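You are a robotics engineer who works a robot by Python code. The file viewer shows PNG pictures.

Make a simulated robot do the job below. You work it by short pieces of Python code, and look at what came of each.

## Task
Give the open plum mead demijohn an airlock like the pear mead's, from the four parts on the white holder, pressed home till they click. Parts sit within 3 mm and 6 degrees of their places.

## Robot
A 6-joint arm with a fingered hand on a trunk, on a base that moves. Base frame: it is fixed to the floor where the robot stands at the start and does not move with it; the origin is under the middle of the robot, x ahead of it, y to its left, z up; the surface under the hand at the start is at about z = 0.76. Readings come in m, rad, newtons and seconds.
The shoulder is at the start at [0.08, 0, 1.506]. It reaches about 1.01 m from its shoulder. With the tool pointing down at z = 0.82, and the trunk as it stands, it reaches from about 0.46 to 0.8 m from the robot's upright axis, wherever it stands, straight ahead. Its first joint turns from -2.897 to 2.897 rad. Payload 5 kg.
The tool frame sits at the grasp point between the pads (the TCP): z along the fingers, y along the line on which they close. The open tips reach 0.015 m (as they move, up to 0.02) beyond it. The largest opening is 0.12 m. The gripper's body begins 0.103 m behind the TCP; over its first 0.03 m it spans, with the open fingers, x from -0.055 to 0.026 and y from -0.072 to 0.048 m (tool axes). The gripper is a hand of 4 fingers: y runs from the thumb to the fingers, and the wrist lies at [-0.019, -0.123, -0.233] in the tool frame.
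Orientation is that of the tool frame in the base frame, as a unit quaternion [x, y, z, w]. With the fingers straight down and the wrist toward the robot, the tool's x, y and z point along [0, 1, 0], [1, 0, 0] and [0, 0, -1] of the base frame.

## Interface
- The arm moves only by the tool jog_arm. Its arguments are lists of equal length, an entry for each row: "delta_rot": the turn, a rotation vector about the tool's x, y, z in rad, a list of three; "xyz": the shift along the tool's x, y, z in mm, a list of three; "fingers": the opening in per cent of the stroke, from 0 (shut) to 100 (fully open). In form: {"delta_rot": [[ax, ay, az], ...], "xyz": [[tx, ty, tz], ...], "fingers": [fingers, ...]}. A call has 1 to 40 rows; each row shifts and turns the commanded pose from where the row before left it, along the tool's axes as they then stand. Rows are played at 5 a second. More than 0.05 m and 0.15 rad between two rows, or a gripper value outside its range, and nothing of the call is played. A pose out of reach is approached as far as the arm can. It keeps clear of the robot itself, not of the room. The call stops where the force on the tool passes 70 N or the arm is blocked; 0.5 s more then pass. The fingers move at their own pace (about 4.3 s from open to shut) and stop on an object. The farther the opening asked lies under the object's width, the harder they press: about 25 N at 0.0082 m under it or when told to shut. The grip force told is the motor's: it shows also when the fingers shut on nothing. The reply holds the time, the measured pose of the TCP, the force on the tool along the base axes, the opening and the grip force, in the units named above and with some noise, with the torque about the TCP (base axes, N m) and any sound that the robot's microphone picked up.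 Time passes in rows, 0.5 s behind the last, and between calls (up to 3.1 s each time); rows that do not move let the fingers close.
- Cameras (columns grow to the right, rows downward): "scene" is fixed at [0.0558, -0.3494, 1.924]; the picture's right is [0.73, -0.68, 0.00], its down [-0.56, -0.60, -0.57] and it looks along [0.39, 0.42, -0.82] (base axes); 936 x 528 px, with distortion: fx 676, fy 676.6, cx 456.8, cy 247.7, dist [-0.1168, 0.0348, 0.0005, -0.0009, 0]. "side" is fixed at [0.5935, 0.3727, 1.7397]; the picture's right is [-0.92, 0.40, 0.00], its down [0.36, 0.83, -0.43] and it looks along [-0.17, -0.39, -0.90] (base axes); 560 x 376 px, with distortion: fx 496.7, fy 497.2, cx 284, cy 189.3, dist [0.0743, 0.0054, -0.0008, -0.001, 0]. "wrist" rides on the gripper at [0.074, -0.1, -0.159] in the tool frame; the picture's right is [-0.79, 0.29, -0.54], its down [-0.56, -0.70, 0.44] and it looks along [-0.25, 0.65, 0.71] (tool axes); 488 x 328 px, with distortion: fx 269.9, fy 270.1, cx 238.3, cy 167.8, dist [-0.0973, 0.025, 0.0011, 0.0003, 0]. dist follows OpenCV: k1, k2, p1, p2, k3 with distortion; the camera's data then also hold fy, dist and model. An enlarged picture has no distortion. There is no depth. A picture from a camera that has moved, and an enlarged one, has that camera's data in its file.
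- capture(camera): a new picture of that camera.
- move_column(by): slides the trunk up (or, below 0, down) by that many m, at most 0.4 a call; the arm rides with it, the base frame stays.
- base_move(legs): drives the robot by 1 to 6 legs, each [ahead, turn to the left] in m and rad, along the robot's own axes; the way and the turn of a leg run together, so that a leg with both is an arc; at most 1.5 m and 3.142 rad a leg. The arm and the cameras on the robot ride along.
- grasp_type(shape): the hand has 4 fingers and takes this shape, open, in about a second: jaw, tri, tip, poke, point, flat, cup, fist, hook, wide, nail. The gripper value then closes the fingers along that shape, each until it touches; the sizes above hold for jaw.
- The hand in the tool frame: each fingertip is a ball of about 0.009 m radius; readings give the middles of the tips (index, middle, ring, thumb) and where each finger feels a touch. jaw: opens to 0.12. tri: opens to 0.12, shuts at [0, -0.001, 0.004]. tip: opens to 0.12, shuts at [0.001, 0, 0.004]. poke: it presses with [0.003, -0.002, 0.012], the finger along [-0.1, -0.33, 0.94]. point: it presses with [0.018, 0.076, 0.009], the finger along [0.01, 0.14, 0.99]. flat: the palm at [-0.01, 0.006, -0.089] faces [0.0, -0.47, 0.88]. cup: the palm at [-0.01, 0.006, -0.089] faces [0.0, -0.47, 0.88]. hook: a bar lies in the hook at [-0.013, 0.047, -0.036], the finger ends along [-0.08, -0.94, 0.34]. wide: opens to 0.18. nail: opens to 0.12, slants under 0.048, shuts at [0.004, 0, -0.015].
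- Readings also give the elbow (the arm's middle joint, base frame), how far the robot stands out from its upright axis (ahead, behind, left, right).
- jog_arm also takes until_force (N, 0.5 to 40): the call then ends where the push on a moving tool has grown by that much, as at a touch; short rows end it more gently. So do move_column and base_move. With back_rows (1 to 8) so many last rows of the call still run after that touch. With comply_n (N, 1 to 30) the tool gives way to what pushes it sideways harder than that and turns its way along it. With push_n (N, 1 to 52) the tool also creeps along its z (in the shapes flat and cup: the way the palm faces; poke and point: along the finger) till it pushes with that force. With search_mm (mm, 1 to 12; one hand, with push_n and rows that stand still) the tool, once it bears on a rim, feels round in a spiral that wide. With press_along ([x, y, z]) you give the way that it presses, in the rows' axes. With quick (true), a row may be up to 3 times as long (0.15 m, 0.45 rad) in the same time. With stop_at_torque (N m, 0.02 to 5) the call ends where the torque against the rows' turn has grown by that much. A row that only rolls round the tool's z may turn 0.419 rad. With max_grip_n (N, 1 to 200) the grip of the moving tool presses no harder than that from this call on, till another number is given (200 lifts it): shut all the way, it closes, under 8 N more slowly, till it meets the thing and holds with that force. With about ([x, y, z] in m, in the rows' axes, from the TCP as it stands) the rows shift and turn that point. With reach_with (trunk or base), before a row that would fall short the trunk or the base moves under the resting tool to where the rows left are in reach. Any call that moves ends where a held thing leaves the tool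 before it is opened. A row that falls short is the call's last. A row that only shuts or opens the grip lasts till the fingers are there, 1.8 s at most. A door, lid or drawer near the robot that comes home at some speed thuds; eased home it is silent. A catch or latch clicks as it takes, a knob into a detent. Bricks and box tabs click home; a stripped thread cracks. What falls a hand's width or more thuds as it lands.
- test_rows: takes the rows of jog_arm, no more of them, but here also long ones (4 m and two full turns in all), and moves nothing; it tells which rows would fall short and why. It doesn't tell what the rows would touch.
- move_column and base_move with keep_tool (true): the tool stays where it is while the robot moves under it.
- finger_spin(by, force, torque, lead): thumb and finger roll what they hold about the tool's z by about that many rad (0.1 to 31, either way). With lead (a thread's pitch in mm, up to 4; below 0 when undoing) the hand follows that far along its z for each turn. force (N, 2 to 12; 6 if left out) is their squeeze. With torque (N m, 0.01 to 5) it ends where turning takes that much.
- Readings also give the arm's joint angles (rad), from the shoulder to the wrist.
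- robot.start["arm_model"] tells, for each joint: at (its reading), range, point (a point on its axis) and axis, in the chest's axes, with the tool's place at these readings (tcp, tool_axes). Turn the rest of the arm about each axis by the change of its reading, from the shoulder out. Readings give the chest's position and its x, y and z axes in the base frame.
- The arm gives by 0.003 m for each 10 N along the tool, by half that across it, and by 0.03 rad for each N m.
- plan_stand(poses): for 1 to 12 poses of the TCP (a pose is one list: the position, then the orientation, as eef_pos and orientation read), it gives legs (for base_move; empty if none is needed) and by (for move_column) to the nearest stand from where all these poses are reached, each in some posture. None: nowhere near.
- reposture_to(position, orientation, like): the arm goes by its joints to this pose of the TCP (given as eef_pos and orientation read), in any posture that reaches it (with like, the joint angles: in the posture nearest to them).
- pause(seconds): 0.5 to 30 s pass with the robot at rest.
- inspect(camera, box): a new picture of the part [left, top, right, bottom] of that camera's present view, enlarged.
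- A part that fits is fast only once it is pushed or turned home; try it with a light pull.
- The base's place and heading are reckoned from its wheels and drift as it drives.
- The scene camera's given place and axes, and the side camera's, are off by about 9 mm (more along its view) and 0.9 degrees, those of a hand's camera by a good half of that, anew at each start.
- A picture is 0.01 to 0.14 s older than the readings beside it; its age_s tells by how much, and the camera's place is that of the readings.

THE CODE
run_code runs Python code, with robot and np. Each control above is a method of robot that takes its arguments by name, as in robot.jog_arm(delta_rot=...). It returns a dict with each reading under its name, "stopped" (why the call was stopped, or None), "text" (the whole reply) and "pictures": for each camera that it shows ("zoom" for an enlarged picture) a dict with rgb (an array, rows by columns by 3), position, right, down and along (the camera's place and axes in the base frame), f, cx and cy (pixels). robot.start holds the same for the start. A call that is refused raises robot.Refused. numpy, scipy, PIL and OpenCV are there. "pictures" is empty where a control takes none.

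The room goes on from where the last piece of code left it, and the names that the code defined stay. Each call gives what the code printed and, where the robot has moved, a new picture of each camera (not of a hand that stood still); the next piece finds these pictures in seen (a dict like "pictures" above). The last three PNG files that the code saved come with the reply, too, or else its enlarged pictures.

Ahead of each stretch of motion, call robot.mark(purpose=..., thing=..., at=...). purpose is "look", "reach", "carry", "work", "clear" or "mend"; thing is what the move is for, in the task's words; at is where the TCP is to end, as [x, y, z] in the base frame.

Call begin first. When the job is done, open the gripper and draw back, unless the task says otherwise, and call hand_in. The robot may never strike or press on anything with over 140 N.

Request:
begin()

```text
The code runs in /workdir/runs/start0.
time_s: 0.0
eef_pos: [0.5434, 0.4639, 1.1034]
orientation: [0.708, 0.707, 0.0, 0.001]
ft_force: [0.0, -0.8, -1.6]
ft_torque: [0.0, -0.02, 0.01]
width: 0.1196
finger_force: 0.1
shape: jaw
fingertips: [[0.0081, 0.0678, 0.0036], [-0.0142, 0.0693, 0.0051], [-0.0355, 0.069, 0.0001], [-0.0006, -0.0689, 0.0017]]
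joint angles: [-0.92, 0.576, 0.0, 1.569, -0.503, -1.698, 0.738]
elbow: [0.2344, 0.2035, 1.1845]
trunk travel left (down, up): [-0.785, 0.055]
robot x, y, heading: [-0.0031, -0.0007, -0.001]
stands out: [0.635, 0.296, 0.556, 0.338]
chest position: [-0.0003, -0.0001, 1.5058]
chest axes: [[1.0, 0.0, -0.0001], [0.0, 1.0, -0.0002], [0.0001, 0.0002, 1.0]]
at 0 s; pictures: scene, wrist, side
```

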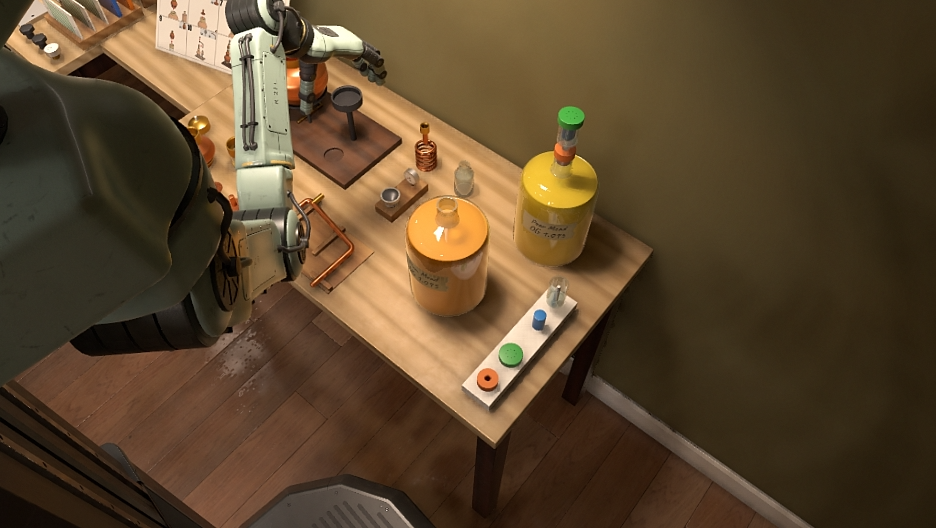

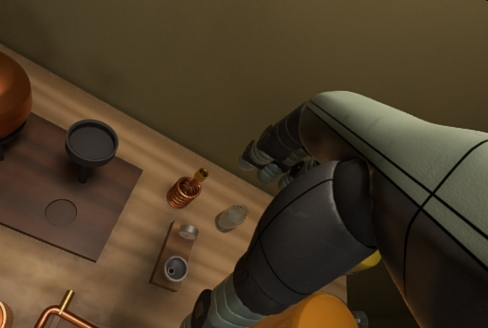

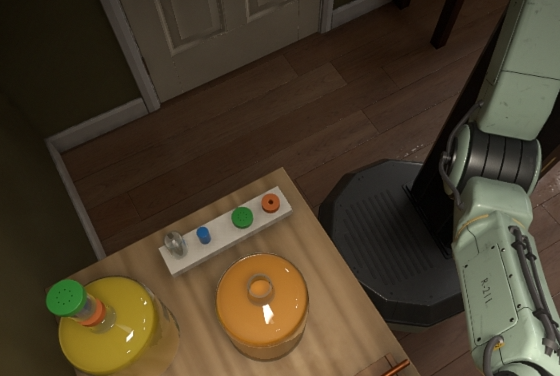

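```python
print(robot.start.keys())
print(robot.start['text'])
print(robot.start['arm_model'])
r=robot.inspect(camera='scene',box=[450,260,610,420])
print({k:v for k,v in r['pictures']['zoom'].items() if k!='rgb'}, r['pictures']['zoom']['rgb'].shape)
r2=robot.inspect(camera='scene',box=[520,95,620,195])
r3=robot.inspect(camera='side',box=[150,170,300,290])
```

```text
dict_keys(['stopped', 'text', 'time_s', 'eef_pos', 'orientation', 'ft_force', 'ft_torque', 'width', 'finger_force', 'shape', 'fingertips', 'joint angles', 'elbow', 'trunk travel left (down, up)', 'robot x, y, heading', 'stands out', 'chest position', 'chest axes', 'pictures', 'arm_model'])
time_s: 0.0
eef_pos: [0.5434, 0.4639, 1.1034]
orientation: [0.708, 0.707, 0.0, 0.001]
ft_force: [0.0, -0.8, -1.6]
ft_torque: [0.0, -0.02, 0.01]
width: 0.1196
finger_force: 0.1
shape: jaw
fingertips: [[0.0081, 0.0678, 0.0036], [-0.0142, 0.0693, 0.0051], [-0.0355, 0.069, 0.0001], [-0.0006, -0.0689, 0.0017]]
joint angles: [-0.92, 0.576, 0.0, 1.569, -0.503, -1.698, 0.738]
elbow: [0.2344, 0.2035, 1.1845]
trunk travel left (down, up): [-0.785, 0.055]
robot x, y, heading: [-0.0031, -0.0007, -0.001]
stands out: [0.635, 0.296, 0.556, 0.338]
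chest position: [-0.0003, -0.0001, 1.5058]
chest axes: [[1.0, 0.0, -0.0001], [0.0, 1.0, -0.0002], [0.0001, 0.0002, 1.0]]
{'at': [-0.91909, 0.57544, 0.0, 1.5687, -0.50335, -1.69768, 0.73862], 'range': [[-2.86234, 2.86234], [-1.15192, 2.16421], [0.0, 0.0], [0.03491, 2.56563], [-2.86234, 2.86234], [-2.00713, 2.00713], [-3.00197, 3.00197]], 'point': [[0.0799, -0.0003, 0.1051], [0.0799, -0.0002, 0.0001], [0.1202, 0.0526, -0.1024], [0.234, 0.2018, -0.3204], [0.3022, 0.2911, -0.2939], [0.4199, 0.4455, -0.1685], [0.4621, 0.4455, -0.2244]], 'axis': [[0.0001, 0.0002, -1.0], [0.795, -0.6066, 0.0], [0.0, 0.0, 0.0], [0.795, -0.6066, 0.0], [0.5096, 0.6678, 0.5426], [0.5377, -0.7394, 0.4051], [0.6018, 0.0001, -0.7986]], 'slides': [False, False, False, False, False, False, False], 'tcp': [0.5429, 0.4649, -0.4015], 'tool_axes': [[-0.0001, 1.0, 0.0001], [1.0, 0.0001, 0.0], [0.0, 0.0001, -1.0]]}
{'position': array([ 0.0558, -0.3494,  1.924 ]), 'right': array([ 0.7298, -0.6836,  0.    ]), 'down': array([-0.5595, -0.5973, -0.5746]), 'along': array([ 0.3928,  0.4193, -0.8184]), 'f': 2190.9, 'cx': 227.2, 'cy': -39.8, 'age_s': 0.023} (526, 936, 3)
at 0 s; pictures: 002_zoom.png, 003_zoom.png, 004_zoom.png
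```

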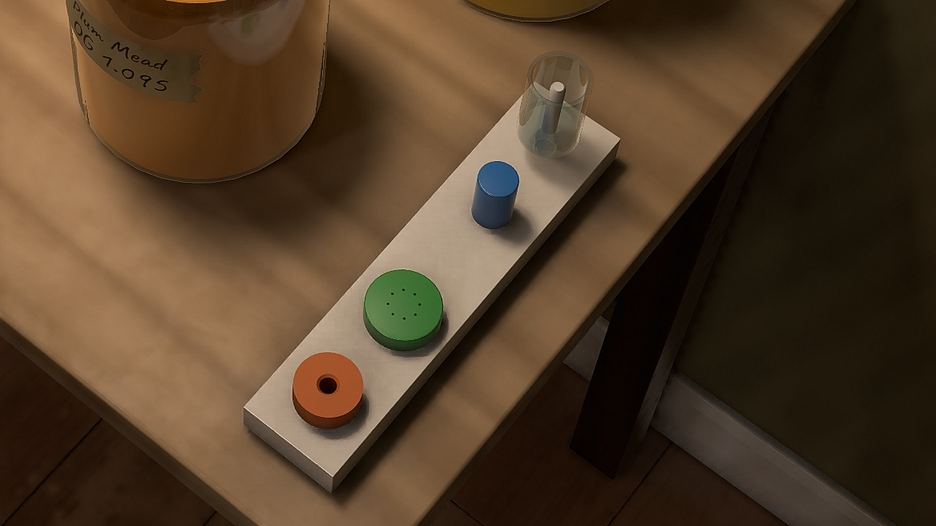

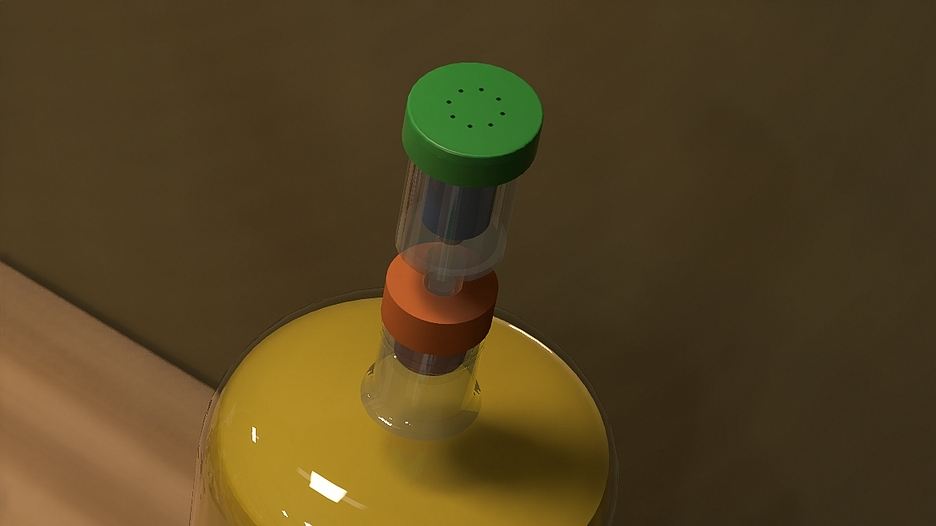

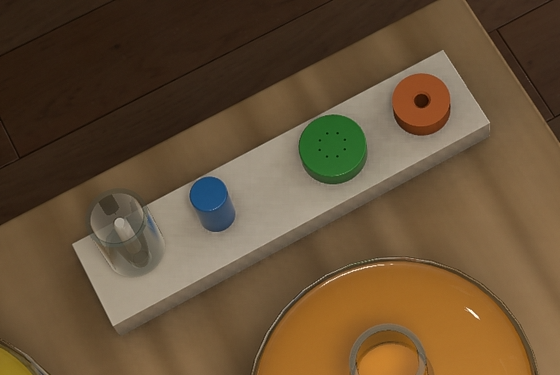

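```python
from PIL import Image, ImageDraw
import cv2
from scipy.spatial.transform import Rotation as Rot
Z={}
def zoom(name,cam,cx,cy,w):
    W,H={'scene':(936,528),'side':(560,376),'wrist':(488,328)}[cam]
    h=w*H/W
    r=robot.inspect(camera=cam,box=[cx-w/2,cy-h/2,cx+w/2,cy+h/2])
    Z[name]=r['pictures']['zoom']
    return Z[name]
def ray(p,u,v):
    x=(u-p['cx'])/p['f']; y=(v-p['cy'])/p.get('fy',p['f'])
    if 'dist' in p and p['dist'] is not None:
        K=np.array([[p['f'],0,p['cx']],[0,p.get('fy',p['f']),p['cy']],[0,0,1.]])
        x,y=cv2.undistortPoints(np.array([[[u,v]]],float),K,np.array(p['dist'],float))[0,0]
    d=x*np.array(p['right'])+y*np.array(p['down'])+np.array(p['along'])
    return np.array(p['position']),d/np.linalg.norm(d)
def proj(p,X):
    X=np.atleast_2d(X)-np.array(p['position'])
    z=X@np.array(p['along']); x=X@np.array(p['right'])/z; y=X@np.array(p['down'])/z
    if 'dist' in p and p['dist'] is not None:
        k1,k2,p1,p2,k3=p['dist']; r2=x*x+y*y; k=1+k1*r2+k2*r2**2+k3*r2**3
        x,y=x*k+2*p1*x*y+p2*(r2+2*x*x), y*k+p1*(r2+2*y*y)+2*p2*x*y
    return np.c_[p['cx']+p['f']*x,p['cy']+p.get('fy',p['f'])*y]
def atz(p,u,v,z):
    o,d=ray(p,u,v); return o+d*(z-o[2])/d[2]
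def tri(*rs):
    A=np.zeros((3,3));b=np.zeros(3)
    for o,d in rs:
        M=np.eye(3)-np.outer(d,d);A+=M;b+=M@o
    X=np.linalg.solve(A,b)
    return X,[np.linalg.norm(np.cross(X-o,d)) for o,d in rs]
def save(name,p,s=1,gain=1.0):
    a=np.clip(p['rgb'].astype(float)*gain,0,255).astype(np.uint8)
    im=Image.fromarray(a)
    if s!=1: im=im.resize((int(im.width*s),int(im.height*s)),Image.LANCZOS)
    im.save(name+'.png')
zoom('s_bung','scene',499,372,156)
zoom('s_body','scene',548,305,156)
zoom('s_neck','scene',447,220,156)
for n in ['s_bung','s_body','s_neck']: save(n,Z[n],1,1.3)
print({k:v for k,v in robot.start['pictures']['wrist'].items() if k!='rgb'})
```

```text
{'position': array([0.4425, 0.5382, 1.2631]), 'right': array([ 0.2887, -0.7888,  0.5427]), 'down': array([-0.701 , -0.5601, -0.4413]), 'along': array([ 0.6521, -0.253 , -0.7147]), 'f': 269.9, 'cx': 238.3, 'cy': 167.8, 'fy': 270.1, 'dist': array([-0.0973,  0.025 ,  0.0011,  0.0003,  0.    ]), 'model': 'radial', 'age_s': 0.039}
at 0 s; pictures: s_bung.png, s_body.png, s_neck.png
```

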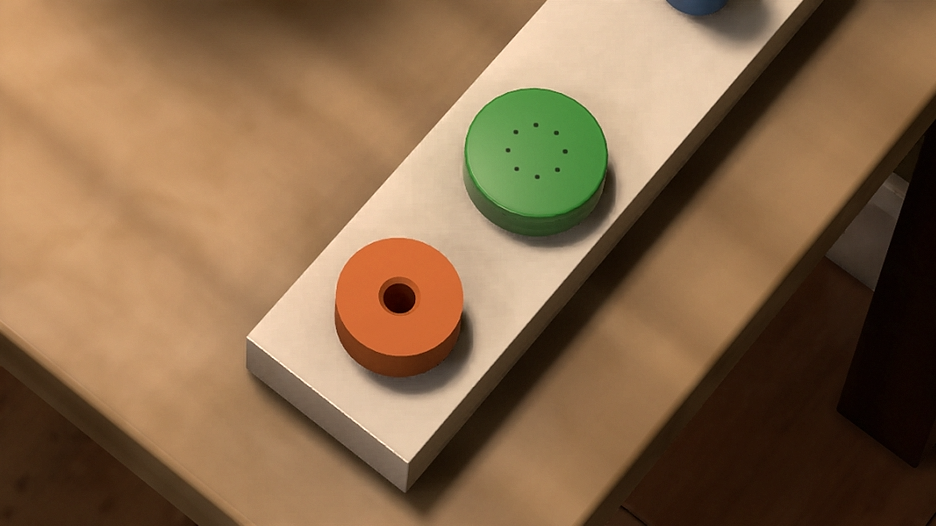

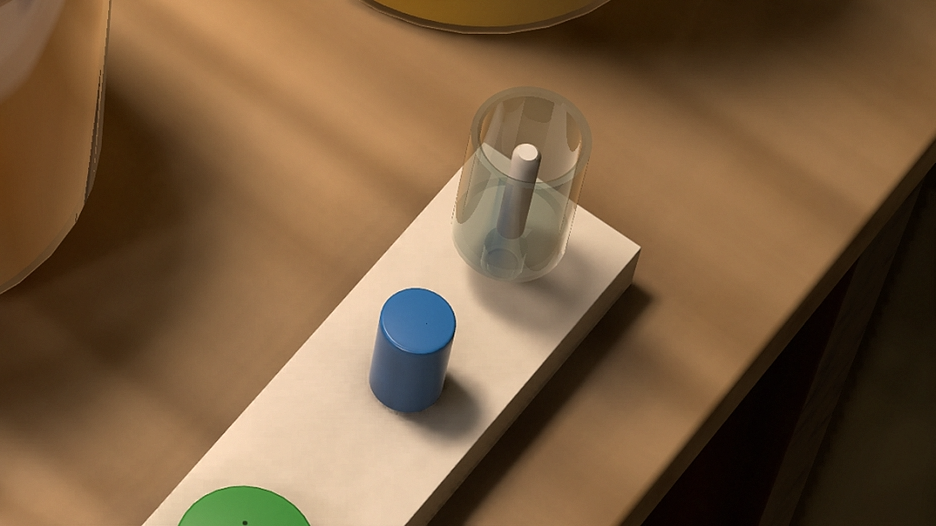

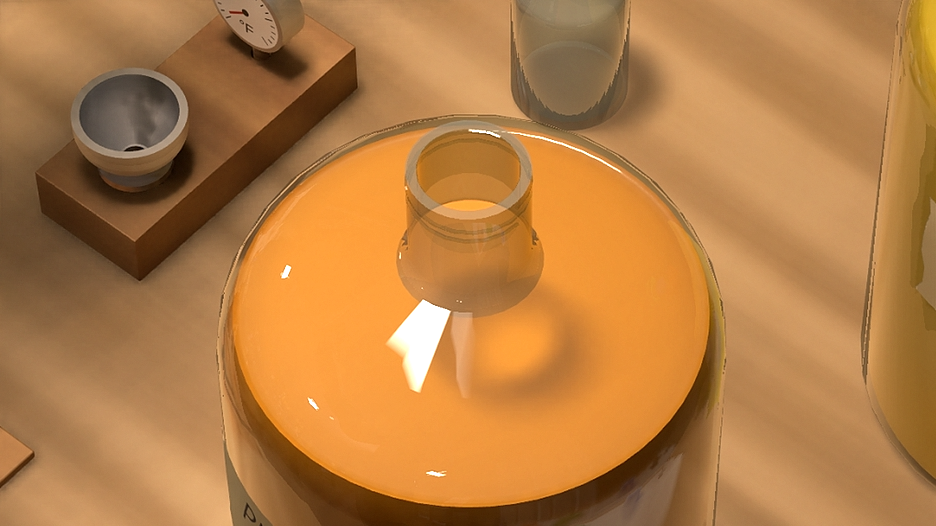

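```python
zoom('d_bung','side',258,210,94)
zoom('d_body','side',188,245,94)
zoom('d_neck','side',261,292,94)
for n in ['d_bung','d_body','d_neck']: save(n,Z[n],2,1.4)
```

```text
at 0 s; pictures: d_bung.png, d_body.png, d_neck.png
```

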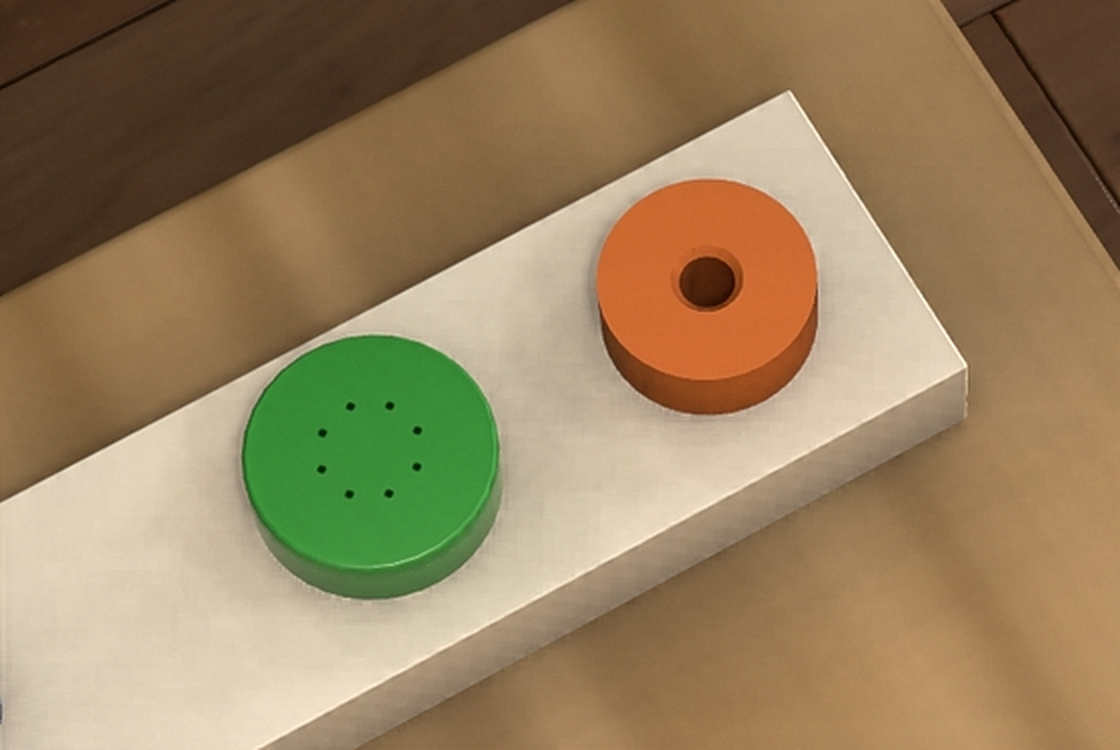

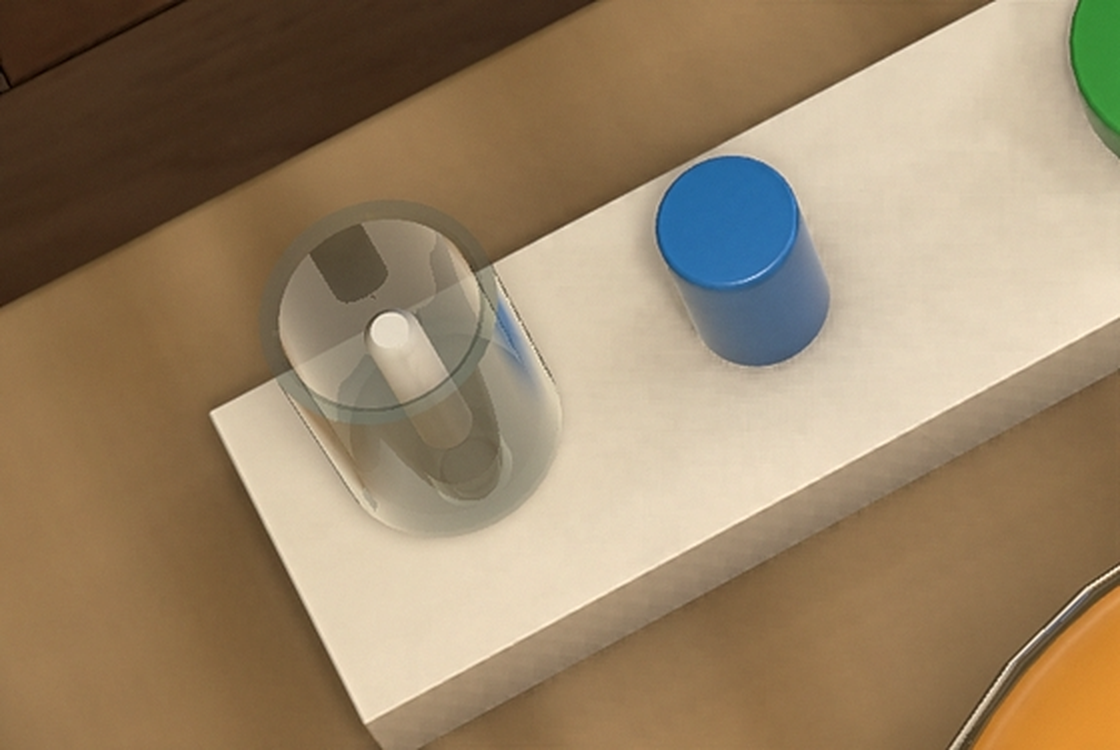

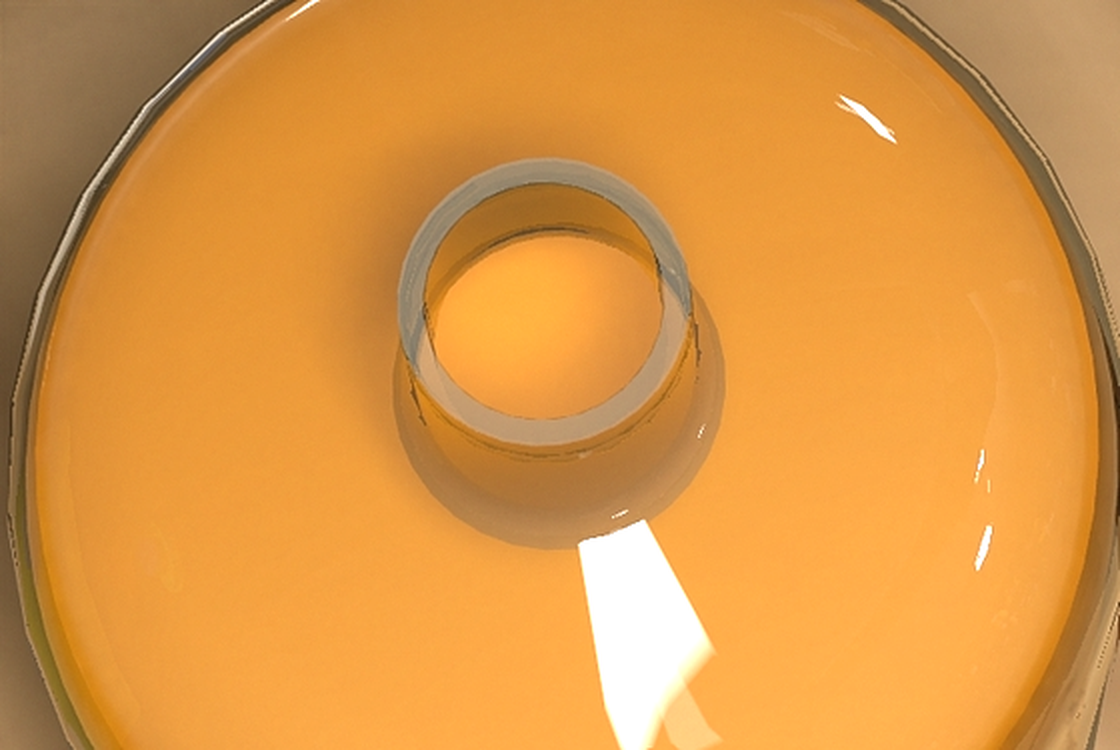

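```python
def D(u,v): return ((u+.5)/2-.5,(v+.5)/2-.5)
zoom('d_model','side',80,305,94)
zoom('s_model','scene',568,145,156)
pts={
'bung_top':(('s_bung',399,296.5),('d_bung',*D(707,279.5))),
'cap_top':(('s_bung',536.5,150.7),('d_bung',*D(369.5,450))),
'cup_top':(('s_body',417.5,320),('d_body',*D(727,220))),
'body_top':(('s_body',531,134.5),('d_body',*D(380,311))),
'pin_top':(('s_body',526,152),('d_body',*D(389,330))),
'neck_top':(('s_neck',468.5,169.5),('d_neck',*D(545,301))),
'h_nl':(('s_bung',247,338),('d_bung',*D(966,364))),
'h_nr':(('s_bung',408,462),('d_bung',*D(790,91))),
'h_fr':(('s_body',640.5,247),('d_body',*D(210,412))),
'h_nl_bot':(('s_bung',247,369),('d_bung',*D(967,416))),
}
P={}
for k,v in pts.items():
    X,e=tri(*[ray(Z[n],u,w) for n,u,w in v]);P[k]=X;print(k,X.round(4),np.round(e,4))
save('d_model',Z['d_model'],2,1.5);save('s_model',Z['s_model'],1.5,1.6)
zoom('s_sheet','scene',200,40,156);save('s_sheet',Z['s_sheet'],1,1)
```

```text
bung_top [ 0.4478 -0.0215  0.7932] [0.006 0.006]
cap_top [ 0.514  -0.0154  0.7924] [0.0056 0.0056]
cup_top [ 0.5998 -0.0045  0.8189] [0.0053 0.0053]
body_top [0.6549 0.0043 0.8587] [0.0047 0.0047]
pin_top [0.6549 0.0041 0.8489] [0.0052 0.0052]
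neck_top [0.547  0.1904 1.0162] [0.0063 0.0063]
h_nl [0.4094 0.0052 0.7773] [0.0063 0.0063]
h_nr [ 0.4173 -0.0569  0.7768] [0.0059 0.0059]
h_fr [ 0.693  -0.0233  0.7792] [0.0047 0.0047]
h_nl_bot [0.4092 0.0052 0.7535] [0.006 0.006]
Traceback (most recent call last):
  File "code4", line 21, in <module>
    zoom('s_sheet','scene',200,40,156);save('s_sheet',Z['s_sheet'],1,1)
    ~~~~^^^^^^^^^^^^^^^^^^^^^^^^^^^^^^
  File "code2", line 9, in zoom
    r=robot.inspect(camera=cam,box=[cx-w/2,cy-h/2,cx+w/2,cy+h/2])
Refused: -4.0 is not a number from 0 to 528
at 0 s; pictures: d_model.png, s_model.png
```

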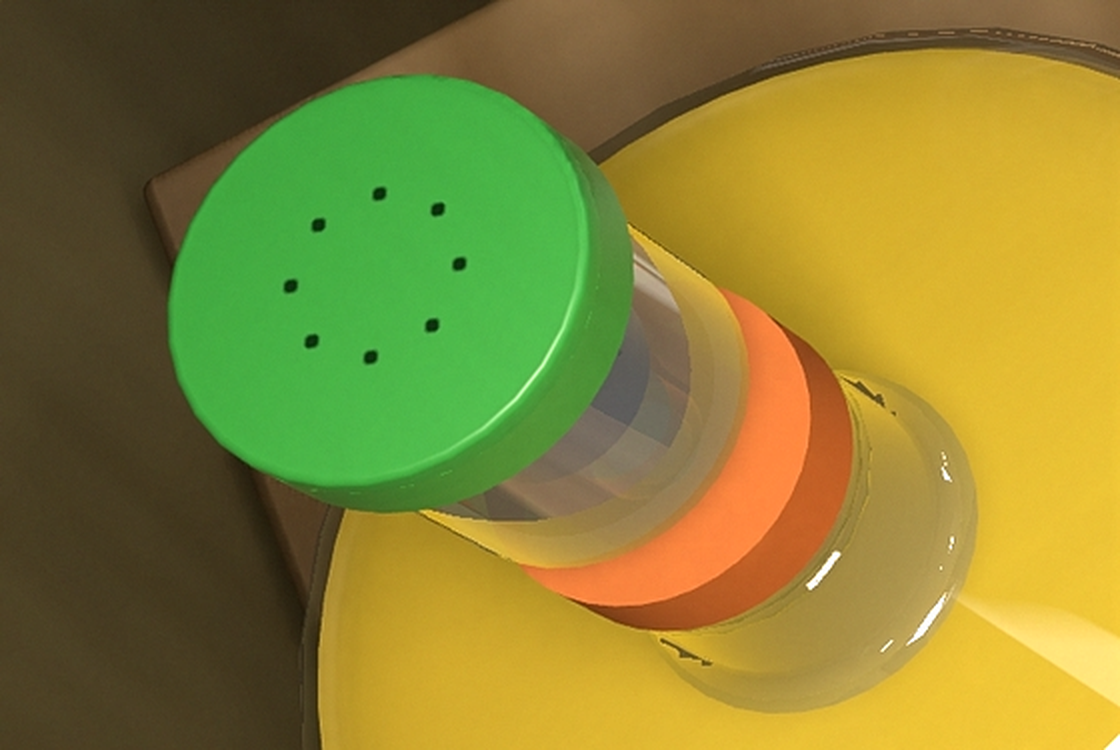

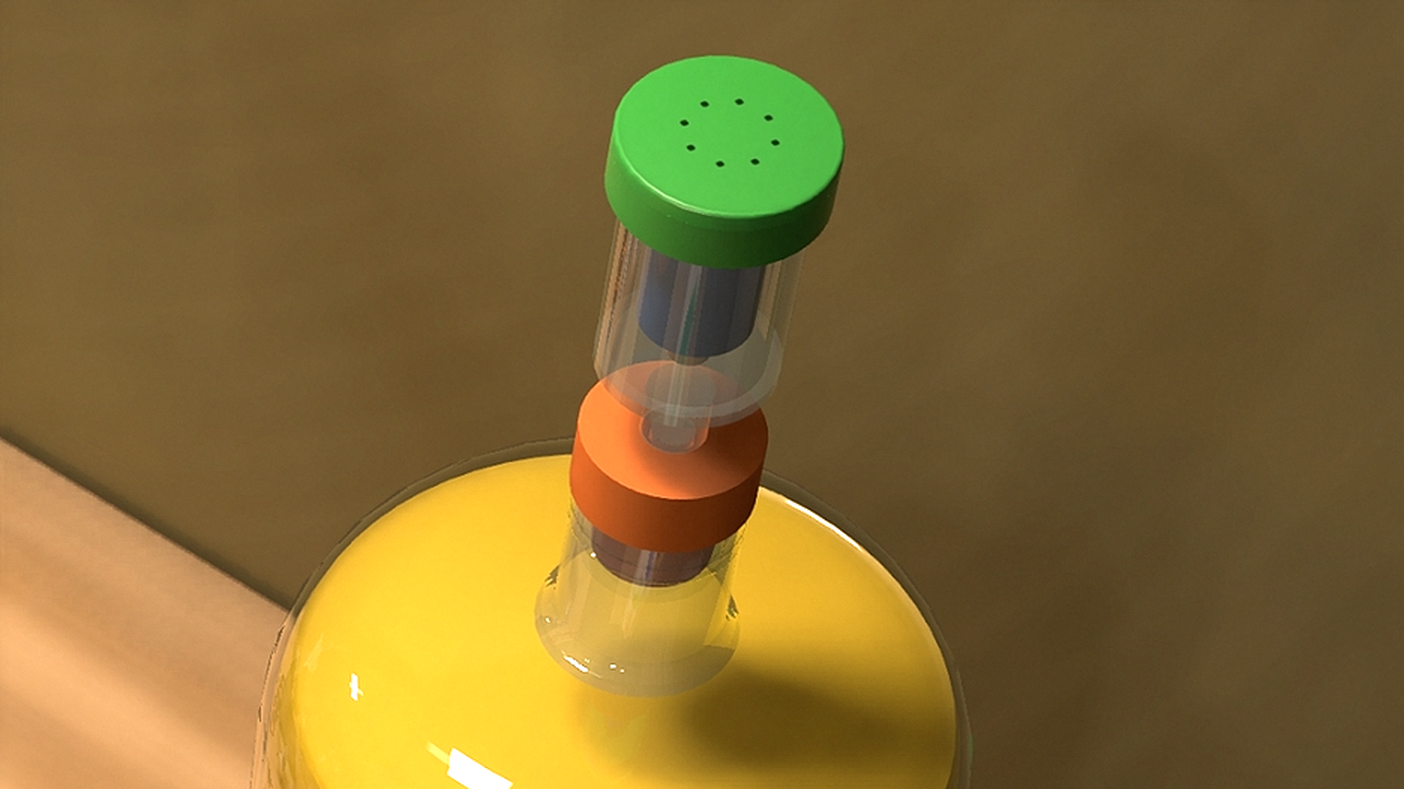

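```python
def zoom(name,cam,cx,cy,w):
    W,H={'scene':(936,528),'side':(560,376),'wrist':(488,328)}[cam]
    h=w*H/W
    cx=min(max(cx,w/2),W-w/2); cy=min(max(cy,h/2),H-h/2)
    r=robot.inspect(camera=cam,box=[float(cx-w/2),float(cy-h/2),float(cx+w/2),float(cy+h/2)])
    p=r['pictures']['zoom']; p['cam']=cam; p['r']={k:v for k,v in r.items() if k!='pictures'}
    Z[name]=p
    return p
for n in Z: Z[n]['cam']={'s':'scene','d':'side'}[n[0]]
zoom('w0_block','wrist',185,240,170);save('w0_block',Z['w0_block'],2,1.8)
zoom('w0_board','wrist',85,195,230);save('w0_board',Z['w0_board'],2,1.8)
zoom('s_board','scene',375,160,260);save('s_board',Z['s_board'],1.5,1.2)
print(Z['w0_block']['r'])
print({k:v for k,v in Z['w0_block'].items() if k not in('rgb','r')})
print({k:v for k,v in Z['w0_board'].items() if k not in('rgb','r')})
```

```text
{'stopped': None, 'text': '2.73 times; it has an f, cx and cy of its own', '2.73 times; it has an f, cx and cy of its own': ''}
{'position': array([0.4425, 0.5382, 1.2631]), 'right': array([ 0.2887, -0.7888,  0.5427]), 'down': array([-0.701 , -0.5601, -0.4413]), 'along': array([ 0.6521, -0.253 , -0.7147]), 'f': 737.1, 'cx': 397.3, 'cy': -41.4, 'age_s': 0.039, 'cam': 'wrist'}
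{'position': array([0.4425, 0.5382, 1.2631]), 'right': array([ 0.2887, -0.7888,  0.5427]), 'down': array([-0.701 , -0.5601, -0.4413]), 'along': array([ 0.6521, -0.253 , -0.7147]), 'f': 527.7, 'cx': 504.2, 'cy': 106.4, 'age_s': 0.039, 'cam': 'wrist'}
at 0 s; pictures: w0_block.png, w0_board.png, s_board.png
```

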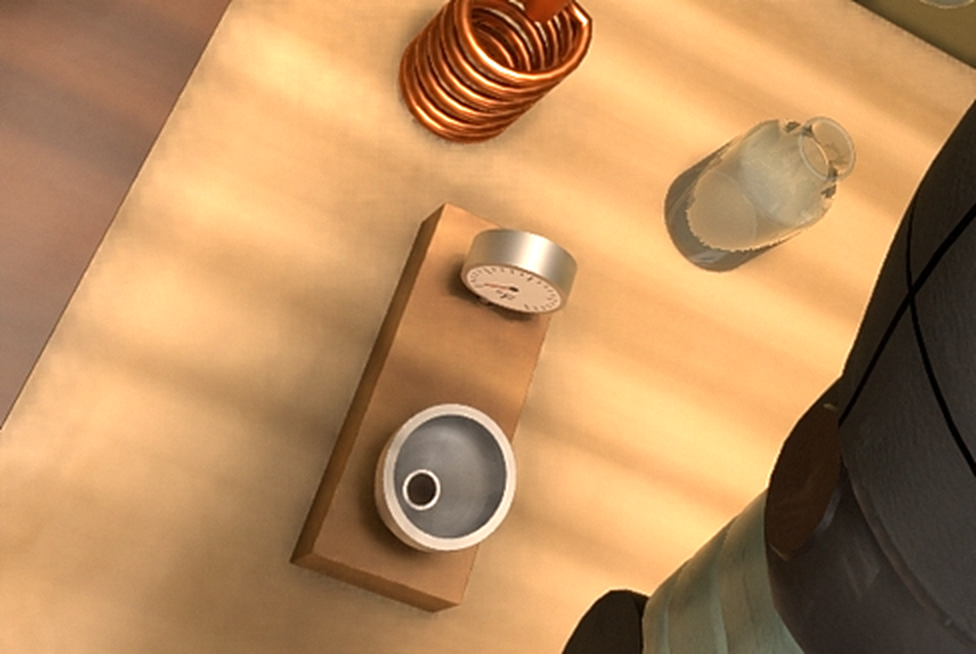

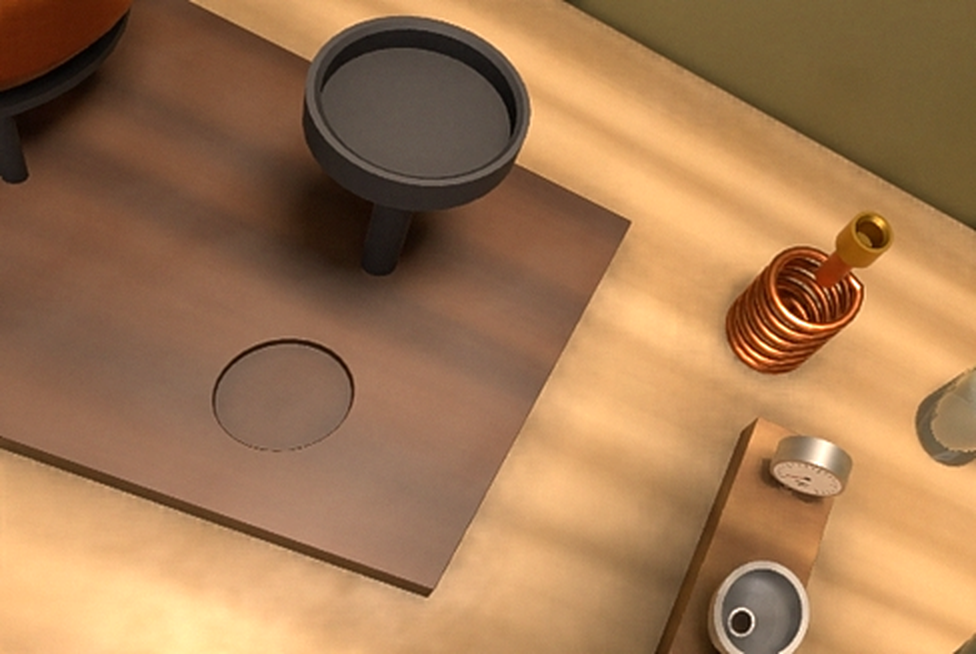

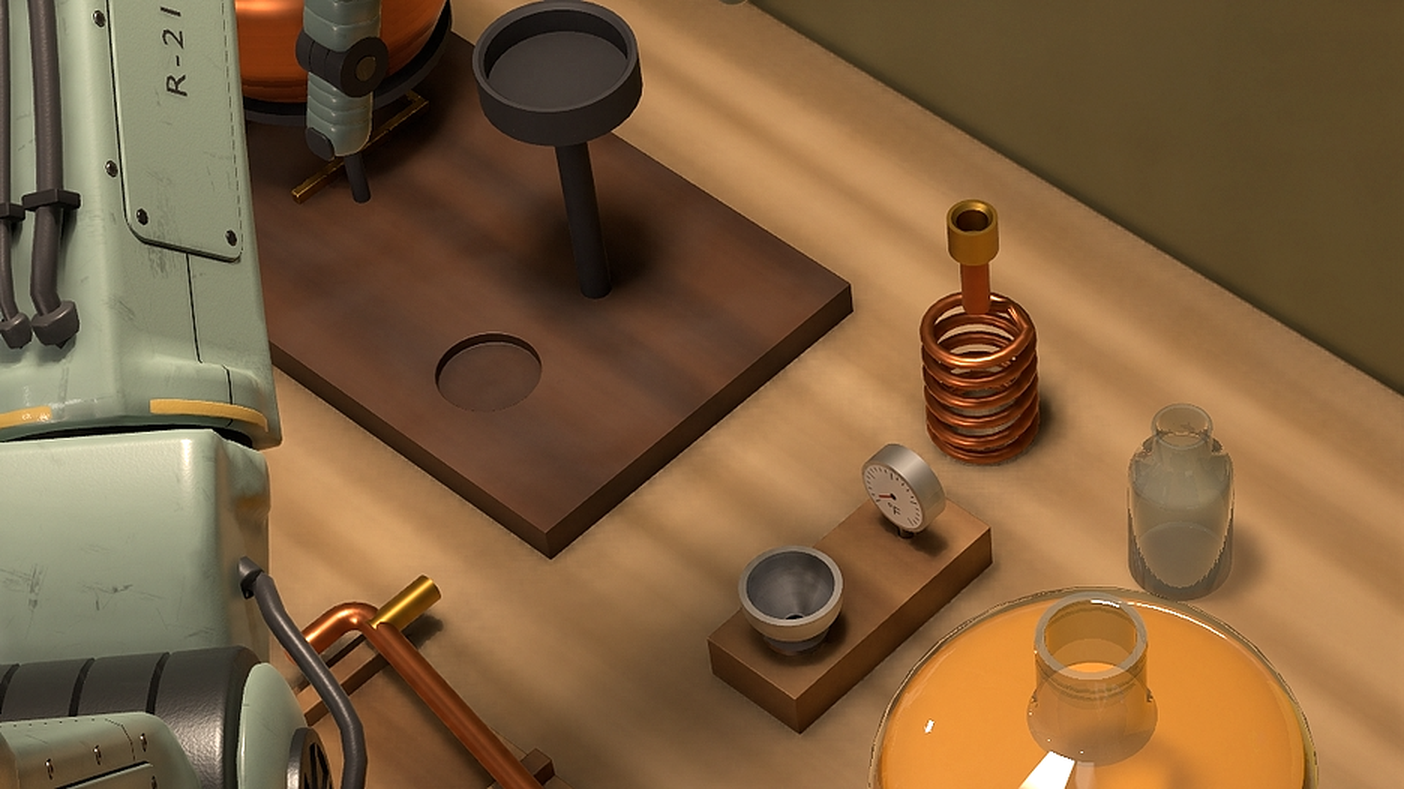

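```python
zoom('d_pipe','side',390,345,94);save('d_pipe',Z['d_pipe'],2,1.5)
zoom('s_pipe','scene',335,255,156);save('s_pipe',Z['s_pipe'],1,1.3)
zoom('s_hand','scene',340,75,190);save('s_hand',Z['s_hand'],1.5,1.3)
```

```text
at 0 s; pictures: d_pipe.png, s_pipe.png, s_hand.png
```

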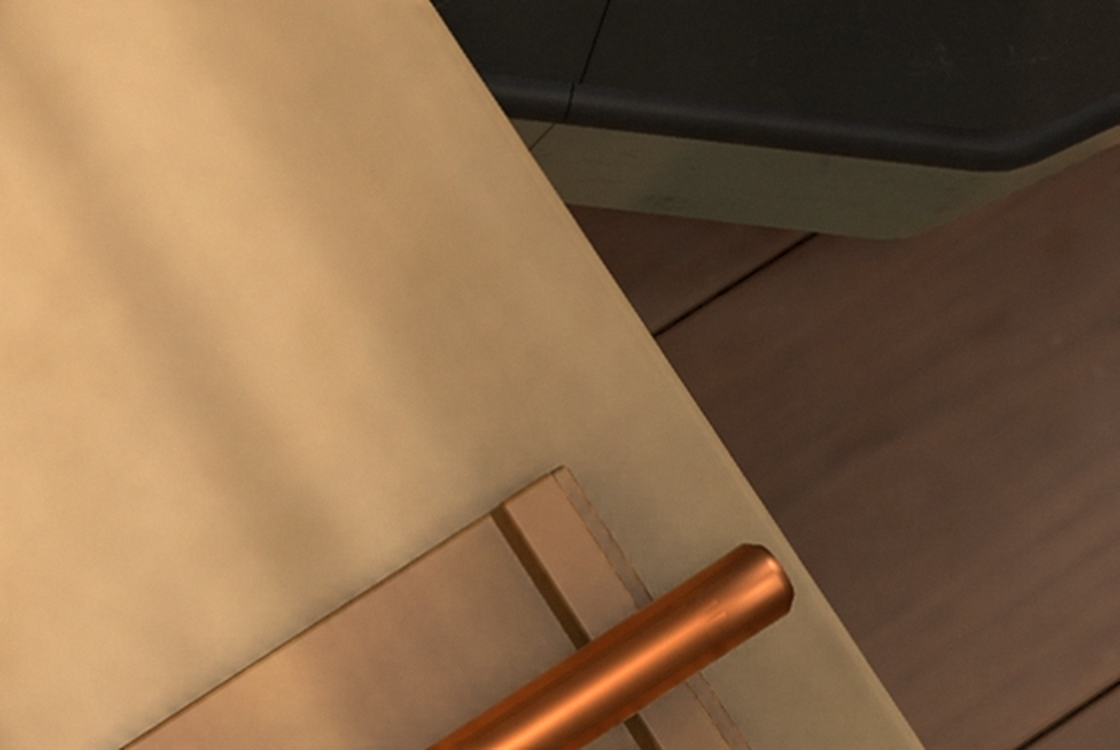

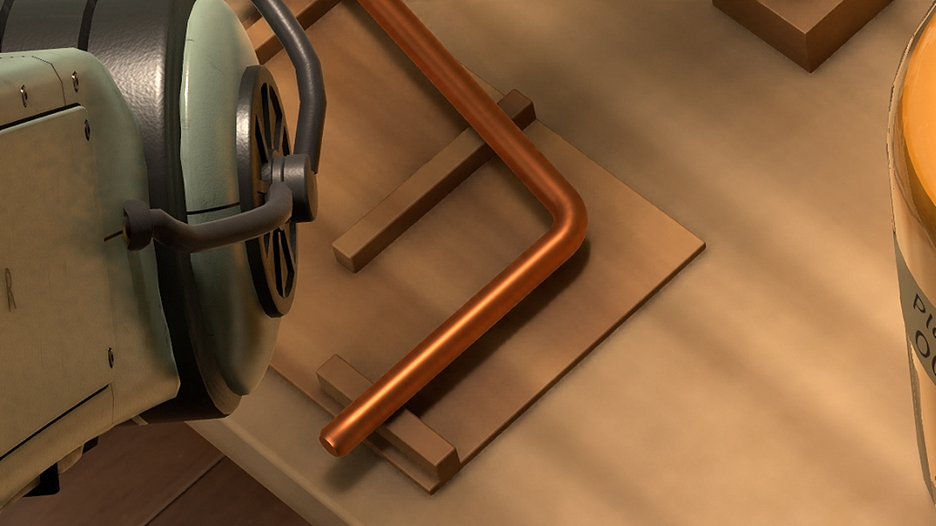

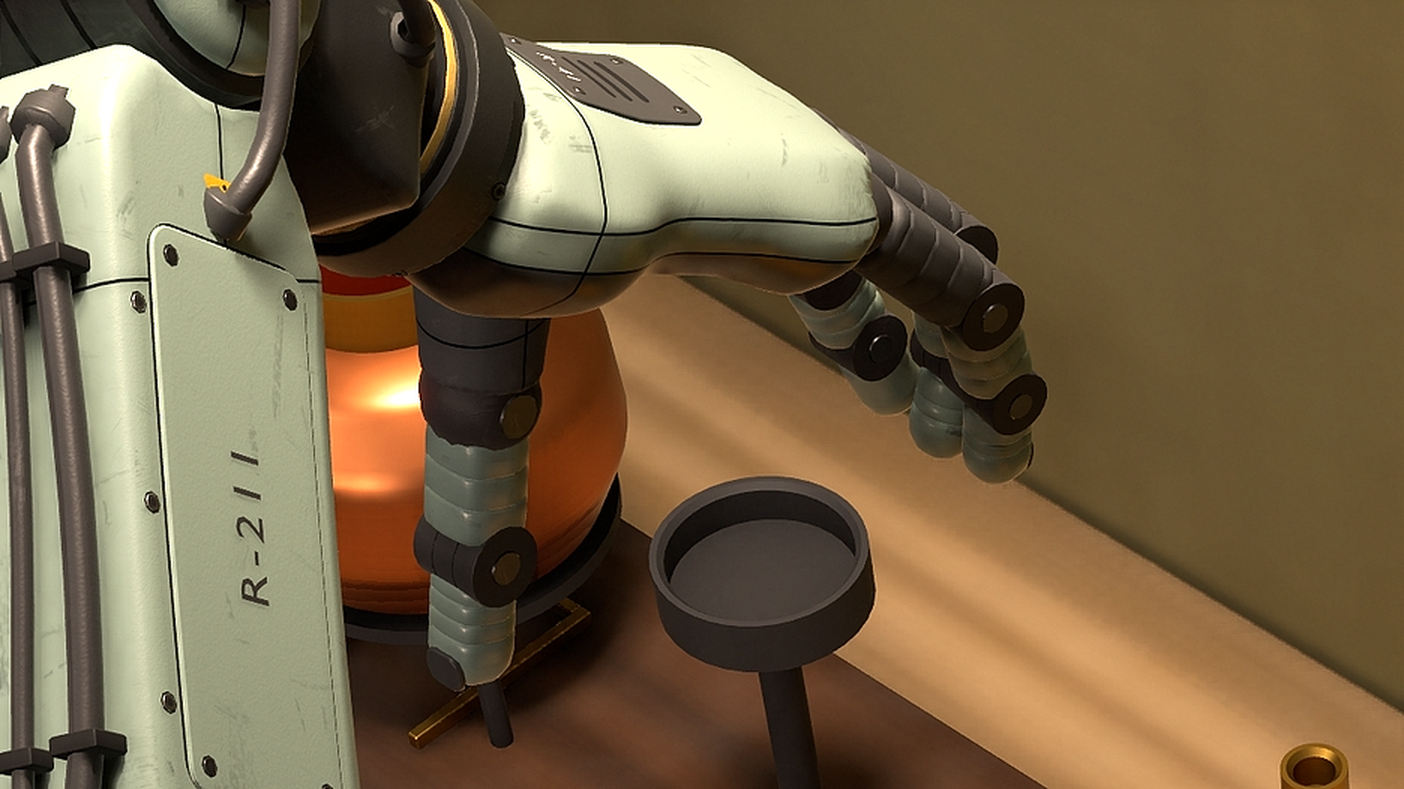

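```python
from scipy.optimize import least_squares
def S(u,v,s): return ((u+.5)/s-.5,(v+.5)/s-.5)
OBS=[]  # (point, picture, u, v, sigma px)
def ob(pt,pic,u,v,s=1,sig=1.0): OBS.append((pt,pic,*S(u,v,s),sig))
for k,v in pts.items():
    for n,u,w in v: ob(k,n,u,w,1,2 if k in('body_top','h_nl_bot') else 1)
ob('m_cap','d_model',375,275.5,2);ob('m_cap','s_model',729.5,132.8,1.5)
ob('pipeblk','d_pipe',552,473,2,1.5);ob('pipeblk','s_pipe',437,466,1,1.5)
ob('pipeblk2','d_pipe',504,504,2,1.5);ob('pipeblk2','s_pipe',456,448,1,1.5)
ob('b1','w0_board',631,221,2,.7);ob('b1','s_board',851,284,1.5)
ob('b2','w0_board',434,589,2,.7);ob('b2','s_board',548,531,1.5)
ob('dish','w0_board',418,98,2,1.5);ob('dish','s_board',556,56,1.5,1.5)
ob('brass','w0_board',872,231,2,.7);ob('brass','s_board',972,217,1.5)
ob('rec','w0_board',283,393,2,1.);ob('rec','s_board',488,371.5,1.5)
ob('dial','w0_block',513,289,2,.7);ob('dial','s_board',893,496,1.5)
ob('k1','w0_block',312,553,2,.7);ob('k1','s_board',708,639,1.5)
ob('k2','w0_block',461,603,2,.7);ob('k2','s_board',798,700,1.5)
ob('k1b','w0_block',291,562,2,.7);ob('k1b','s_board',711,672,1.5)
ob('funnel','w0_block',450,477,2,.7);ob('funnel','s_board',791,586,1.5)
KNOWN={}
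def tool(r): return np.array(r['eef_pos']),Rot.from_quat(r['orientation']).as_matrix()
def tipsw(r):
    p,R=tool(r); return p+np.array(r['fingertips'])@R.T
tw=tipsw(robot.start)
for i,(u,v) in enumerate([(885,382),(940,425),(997,450),(472,648)]):
    KNOWN['t0_%d'%i]=(tw[i],np.array([.002]*3)); ob('t0_%d'%i,'s_hand',u,v,1.5,3)
ZC={'h_nl_bot':(0.76,0.003)}
SAMEZ=[('h_nl','h_nr'),('h_nl','h_fr'),('b1','b2'),('b1','rec'),('k1','k2'),('k1b','h_nl_bot'),('pipeblk','pipeblk2')]
VERT=[('h_nl','h_nl_bot'),('k1','k1b'),('body_top','pin_top')]
CAL={c:np.zeros(6) for c in('scene','side','wrist')}
def cor(p,cal=None,extra=None):
    c=(cal or CAL)[p['cam']]
    if extra is not None: c=c+extra
    A=np.c_[p['right'],p['down'],p['along']]
    q=dict(p); q['position']=np.array(p['position'])+A@c[:3]
    B=A@Rot.from_rotvec(c[3:]).as_matrix()
    q['right'],q['down'],q['along']=B.T
    return q
def bundle(verbose=True):
    global CAL,P,COV
    names=sorted({o[0] for o in OBS}|set(KNOWN)); idx={n:i for i,n in enumerate(names)}
    X0=[]
    for n in names:
        if n in KNOWN and np.all(KNOWN[n][1]<.1): X0.append(KNOWN[n][0])
        else:
            rs=[ray(cor(Z[o[1]]),o[2],o[3]) for o in OBS if o[0]==n]
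            X0.append(tri(*rs)[0] if len(rs)>1 else rs[0][0]+rs[0][1]*.8)
    cams=['scene','side','wrist']
    sg={'scene':np.r_[.005,.005,.008,[.009]*3],'side':np.r_[.005,.005,.008,[.009]*3],'wrist':np.r_[.003,.003,.0045,[.0055]*3]}
    pics=sorted({o[1] for o in OBS})
    def res(x):
        cal={c:x[6*i:6*i+6] for i,c in enumerate(cams)}; X=x[18:].reshape(-1,3)
        C={n:cor(Z[n],cal) for n in pics}
        r=[(proj(C[o[1]],X[idx[o[0]]])[0]-[o[2],o[3]])/o[4] for o in OBS]
        r+=[cal[c]/sg[c] for c in cams]
        r+=[(X[idx[n]]-v[0])/v[1] for n,v in KNOWN.items()]
        r+=[[(X[idx[n],2]-v[0])/v[1]] for n,v in ZC.items()]
        r+=[[(X[idx[a],2]-X[idx[b],2])/.0003] for a,b in SAMEZ]
        r+=[(X[idx[a],:2]-X[idx[b],:2])/.0003 for a,b in VERT]
        return np.concatenate(r)
    s=least_squares(res,np.r_[np.concatenate([CAL[c] for c in cams]),np.ravel(X0)],loss='soft_l1',f_scale=2,x_scale=.001)
    CAL={c:s.x[6*i:6*i+6] for i,c in enumerate(cams)}
    X=s.x[18:].reshape(-1,3); P={n:X[idx[n]] for n in names}
    sd=np.sqrt(np.diag(np.linalg.inv(s.jac.T@s.jac)))
    if verbose:
        print('cost',s.cost)
        for i,c in enumerate(cams): print(c,(CAL[c][:3]*1e3).round(1),np.degrees(CAL[c][3:]).round(2),'+-',(sd[6*i:6*i+3]*1e3).round(1),np.degrees(sd[6*i+3:6*i+6]).round(2))
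        for n in names: print(n,P[n].round(4),(sd[18+3*idx[n]:21+3*idx[n]]*1e3).round(1))
        for i,o in enumerate(OBS):
            e=s.fun[2*i:2*i+2]
            if np.hypot(*e)>2: print('  res',o[:2],(e*o[4]).round(1))
        for n,v in KNOWN.items(): print('  known',n,((P[n]-v[0])*1e3).round(1))
bundle()
zoom('w0_tips','wrist',268,160,100);save('w0_tips',Z['w0_tips'],2,2.2)
zoom('w0_thumb','wrist',215,300,120);save('w0_thumb',Z['w0_thumb'],2,2.2)
print(proj(cor(Z['w0_tips']),tw)*2,proj(cor(Z['w0_thumb']),tw)*2)
```

```text
cost 9.062937667119392
scene [ 9.1 -2.3  1.5] [0.02 0.2  0.09] +- [4.7 4.2 6.2] [0.19 0.2  0.22]
side [ 1.6 -1.  -8.5] [ 0.19 -0.08  0.29] +- [2.3 4.3 3.5] [0.25 0.19 0.23]
wrist [ 1.6 -3.3  7.1] [0.06 0.22 0.33] +- [2.5 2.4 2.7] [0.25 0.26 0.26]
b1 [0.7411 0.5495 0.7764] [2.5 2.7 2.9]
b2 [0.5541 0.5276 0.7764] [2.  2.6 2.9]
body_top [ 0.6592 -0.0022  0.8637] [2.7 2.8 2.7]
brass [0.7383 0.4597 0.884 ] [2.2 2.4 2.6]
bung_top [ 0.4519 -0.0267  0.8003] [2.7 3.1 2.7]
cap_top [ 0.518 -0.021  0.799] [2.7 3.  2.8]
cup_top [ 0.6039 -0.0107  0.8247] [2.7 2.9 2.7]
dial [0.6546 0.4188 0.8113] [2.  2.4 2.7]
dish [0.6584 0.6272 0.909 ] [2.5 3.  3.3]
funnel [0.5935 0.4114 0.8105] [1.9 2.4 2.6]
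h_fr [ 0.6973 -0.0299  0.7846] [3.  3.1 2.8]
h_nl [4.137e-01 1.000e-04 7.846e-01] [2.7 3.  2.8]
h_nl_bot [4.137e-01 1.000e-04 7.608e-01] [2.7 3.1 2.6]
h_nr [ 0.4213 -0.062   0.7846] [2.8 3.2 2.8]
k1 [0.5643 0.4327 0.7821] [1.9 2.4 2.7]
k1b [0.5643 0.4327 0.7608] [1.9 2.5 2.6]
k2 [0.5709 0.3833 0.7821] [2.  2.4 2.7]
m_cap [0.7866 0.1244 1.1183] [2.7 2.4 2.3]
neck_top [0.552  0.1853 1.0194] [2.  2.2 2.3]
pin_top [ 0.6592 -0.0022  0.8539] [2.7 2.8 2.6]
pipeblk [0.3647 0.3336 0.7746] [2.  2.4 3. ]
pipeblk2 [0.3737 0.3348 0.7746] [2.  2.4 3. ]
rec [0.5917 0.6177 0.7764] [2.1 2.8 3. ]
t0_0 [0.6107 0.4719 1.0996] [1.5 1.6 1.6]
t0_1 [0.6116 0.4502 1.0983] [1.5 1.6 1.6]
t0_2 [0.6124 0.4282 1.1033] [1.5 1.6 1.6]
t0_3 [0.4734 0.4634 1.101 ] [1.5 1.7 1.7]
  known t0_0 [-0.5  0.  -0.3]
  known t0_1 [-1.1  0.6 -0.1]
  known t0_2 [ 0.1 -0.1 -0.1]
  known t0_3 [-1.1 -0.  -0.6]
[[ 305.50687958  341.41622417]
 [ 486.35331633  471.69385454]
 [ 690.97258899  575.52426171]
 [-174.27900262 2064.02956176]] [[ 757.80857445 -654.67391355]
 [ 899.4908147  -552.6092732 ]
 [1059.79763342 -471.26443191]
 [ 381.92536738  694.88940189]]
at 0 s; pictures: w0_tips.png, w0_thumb.png
```

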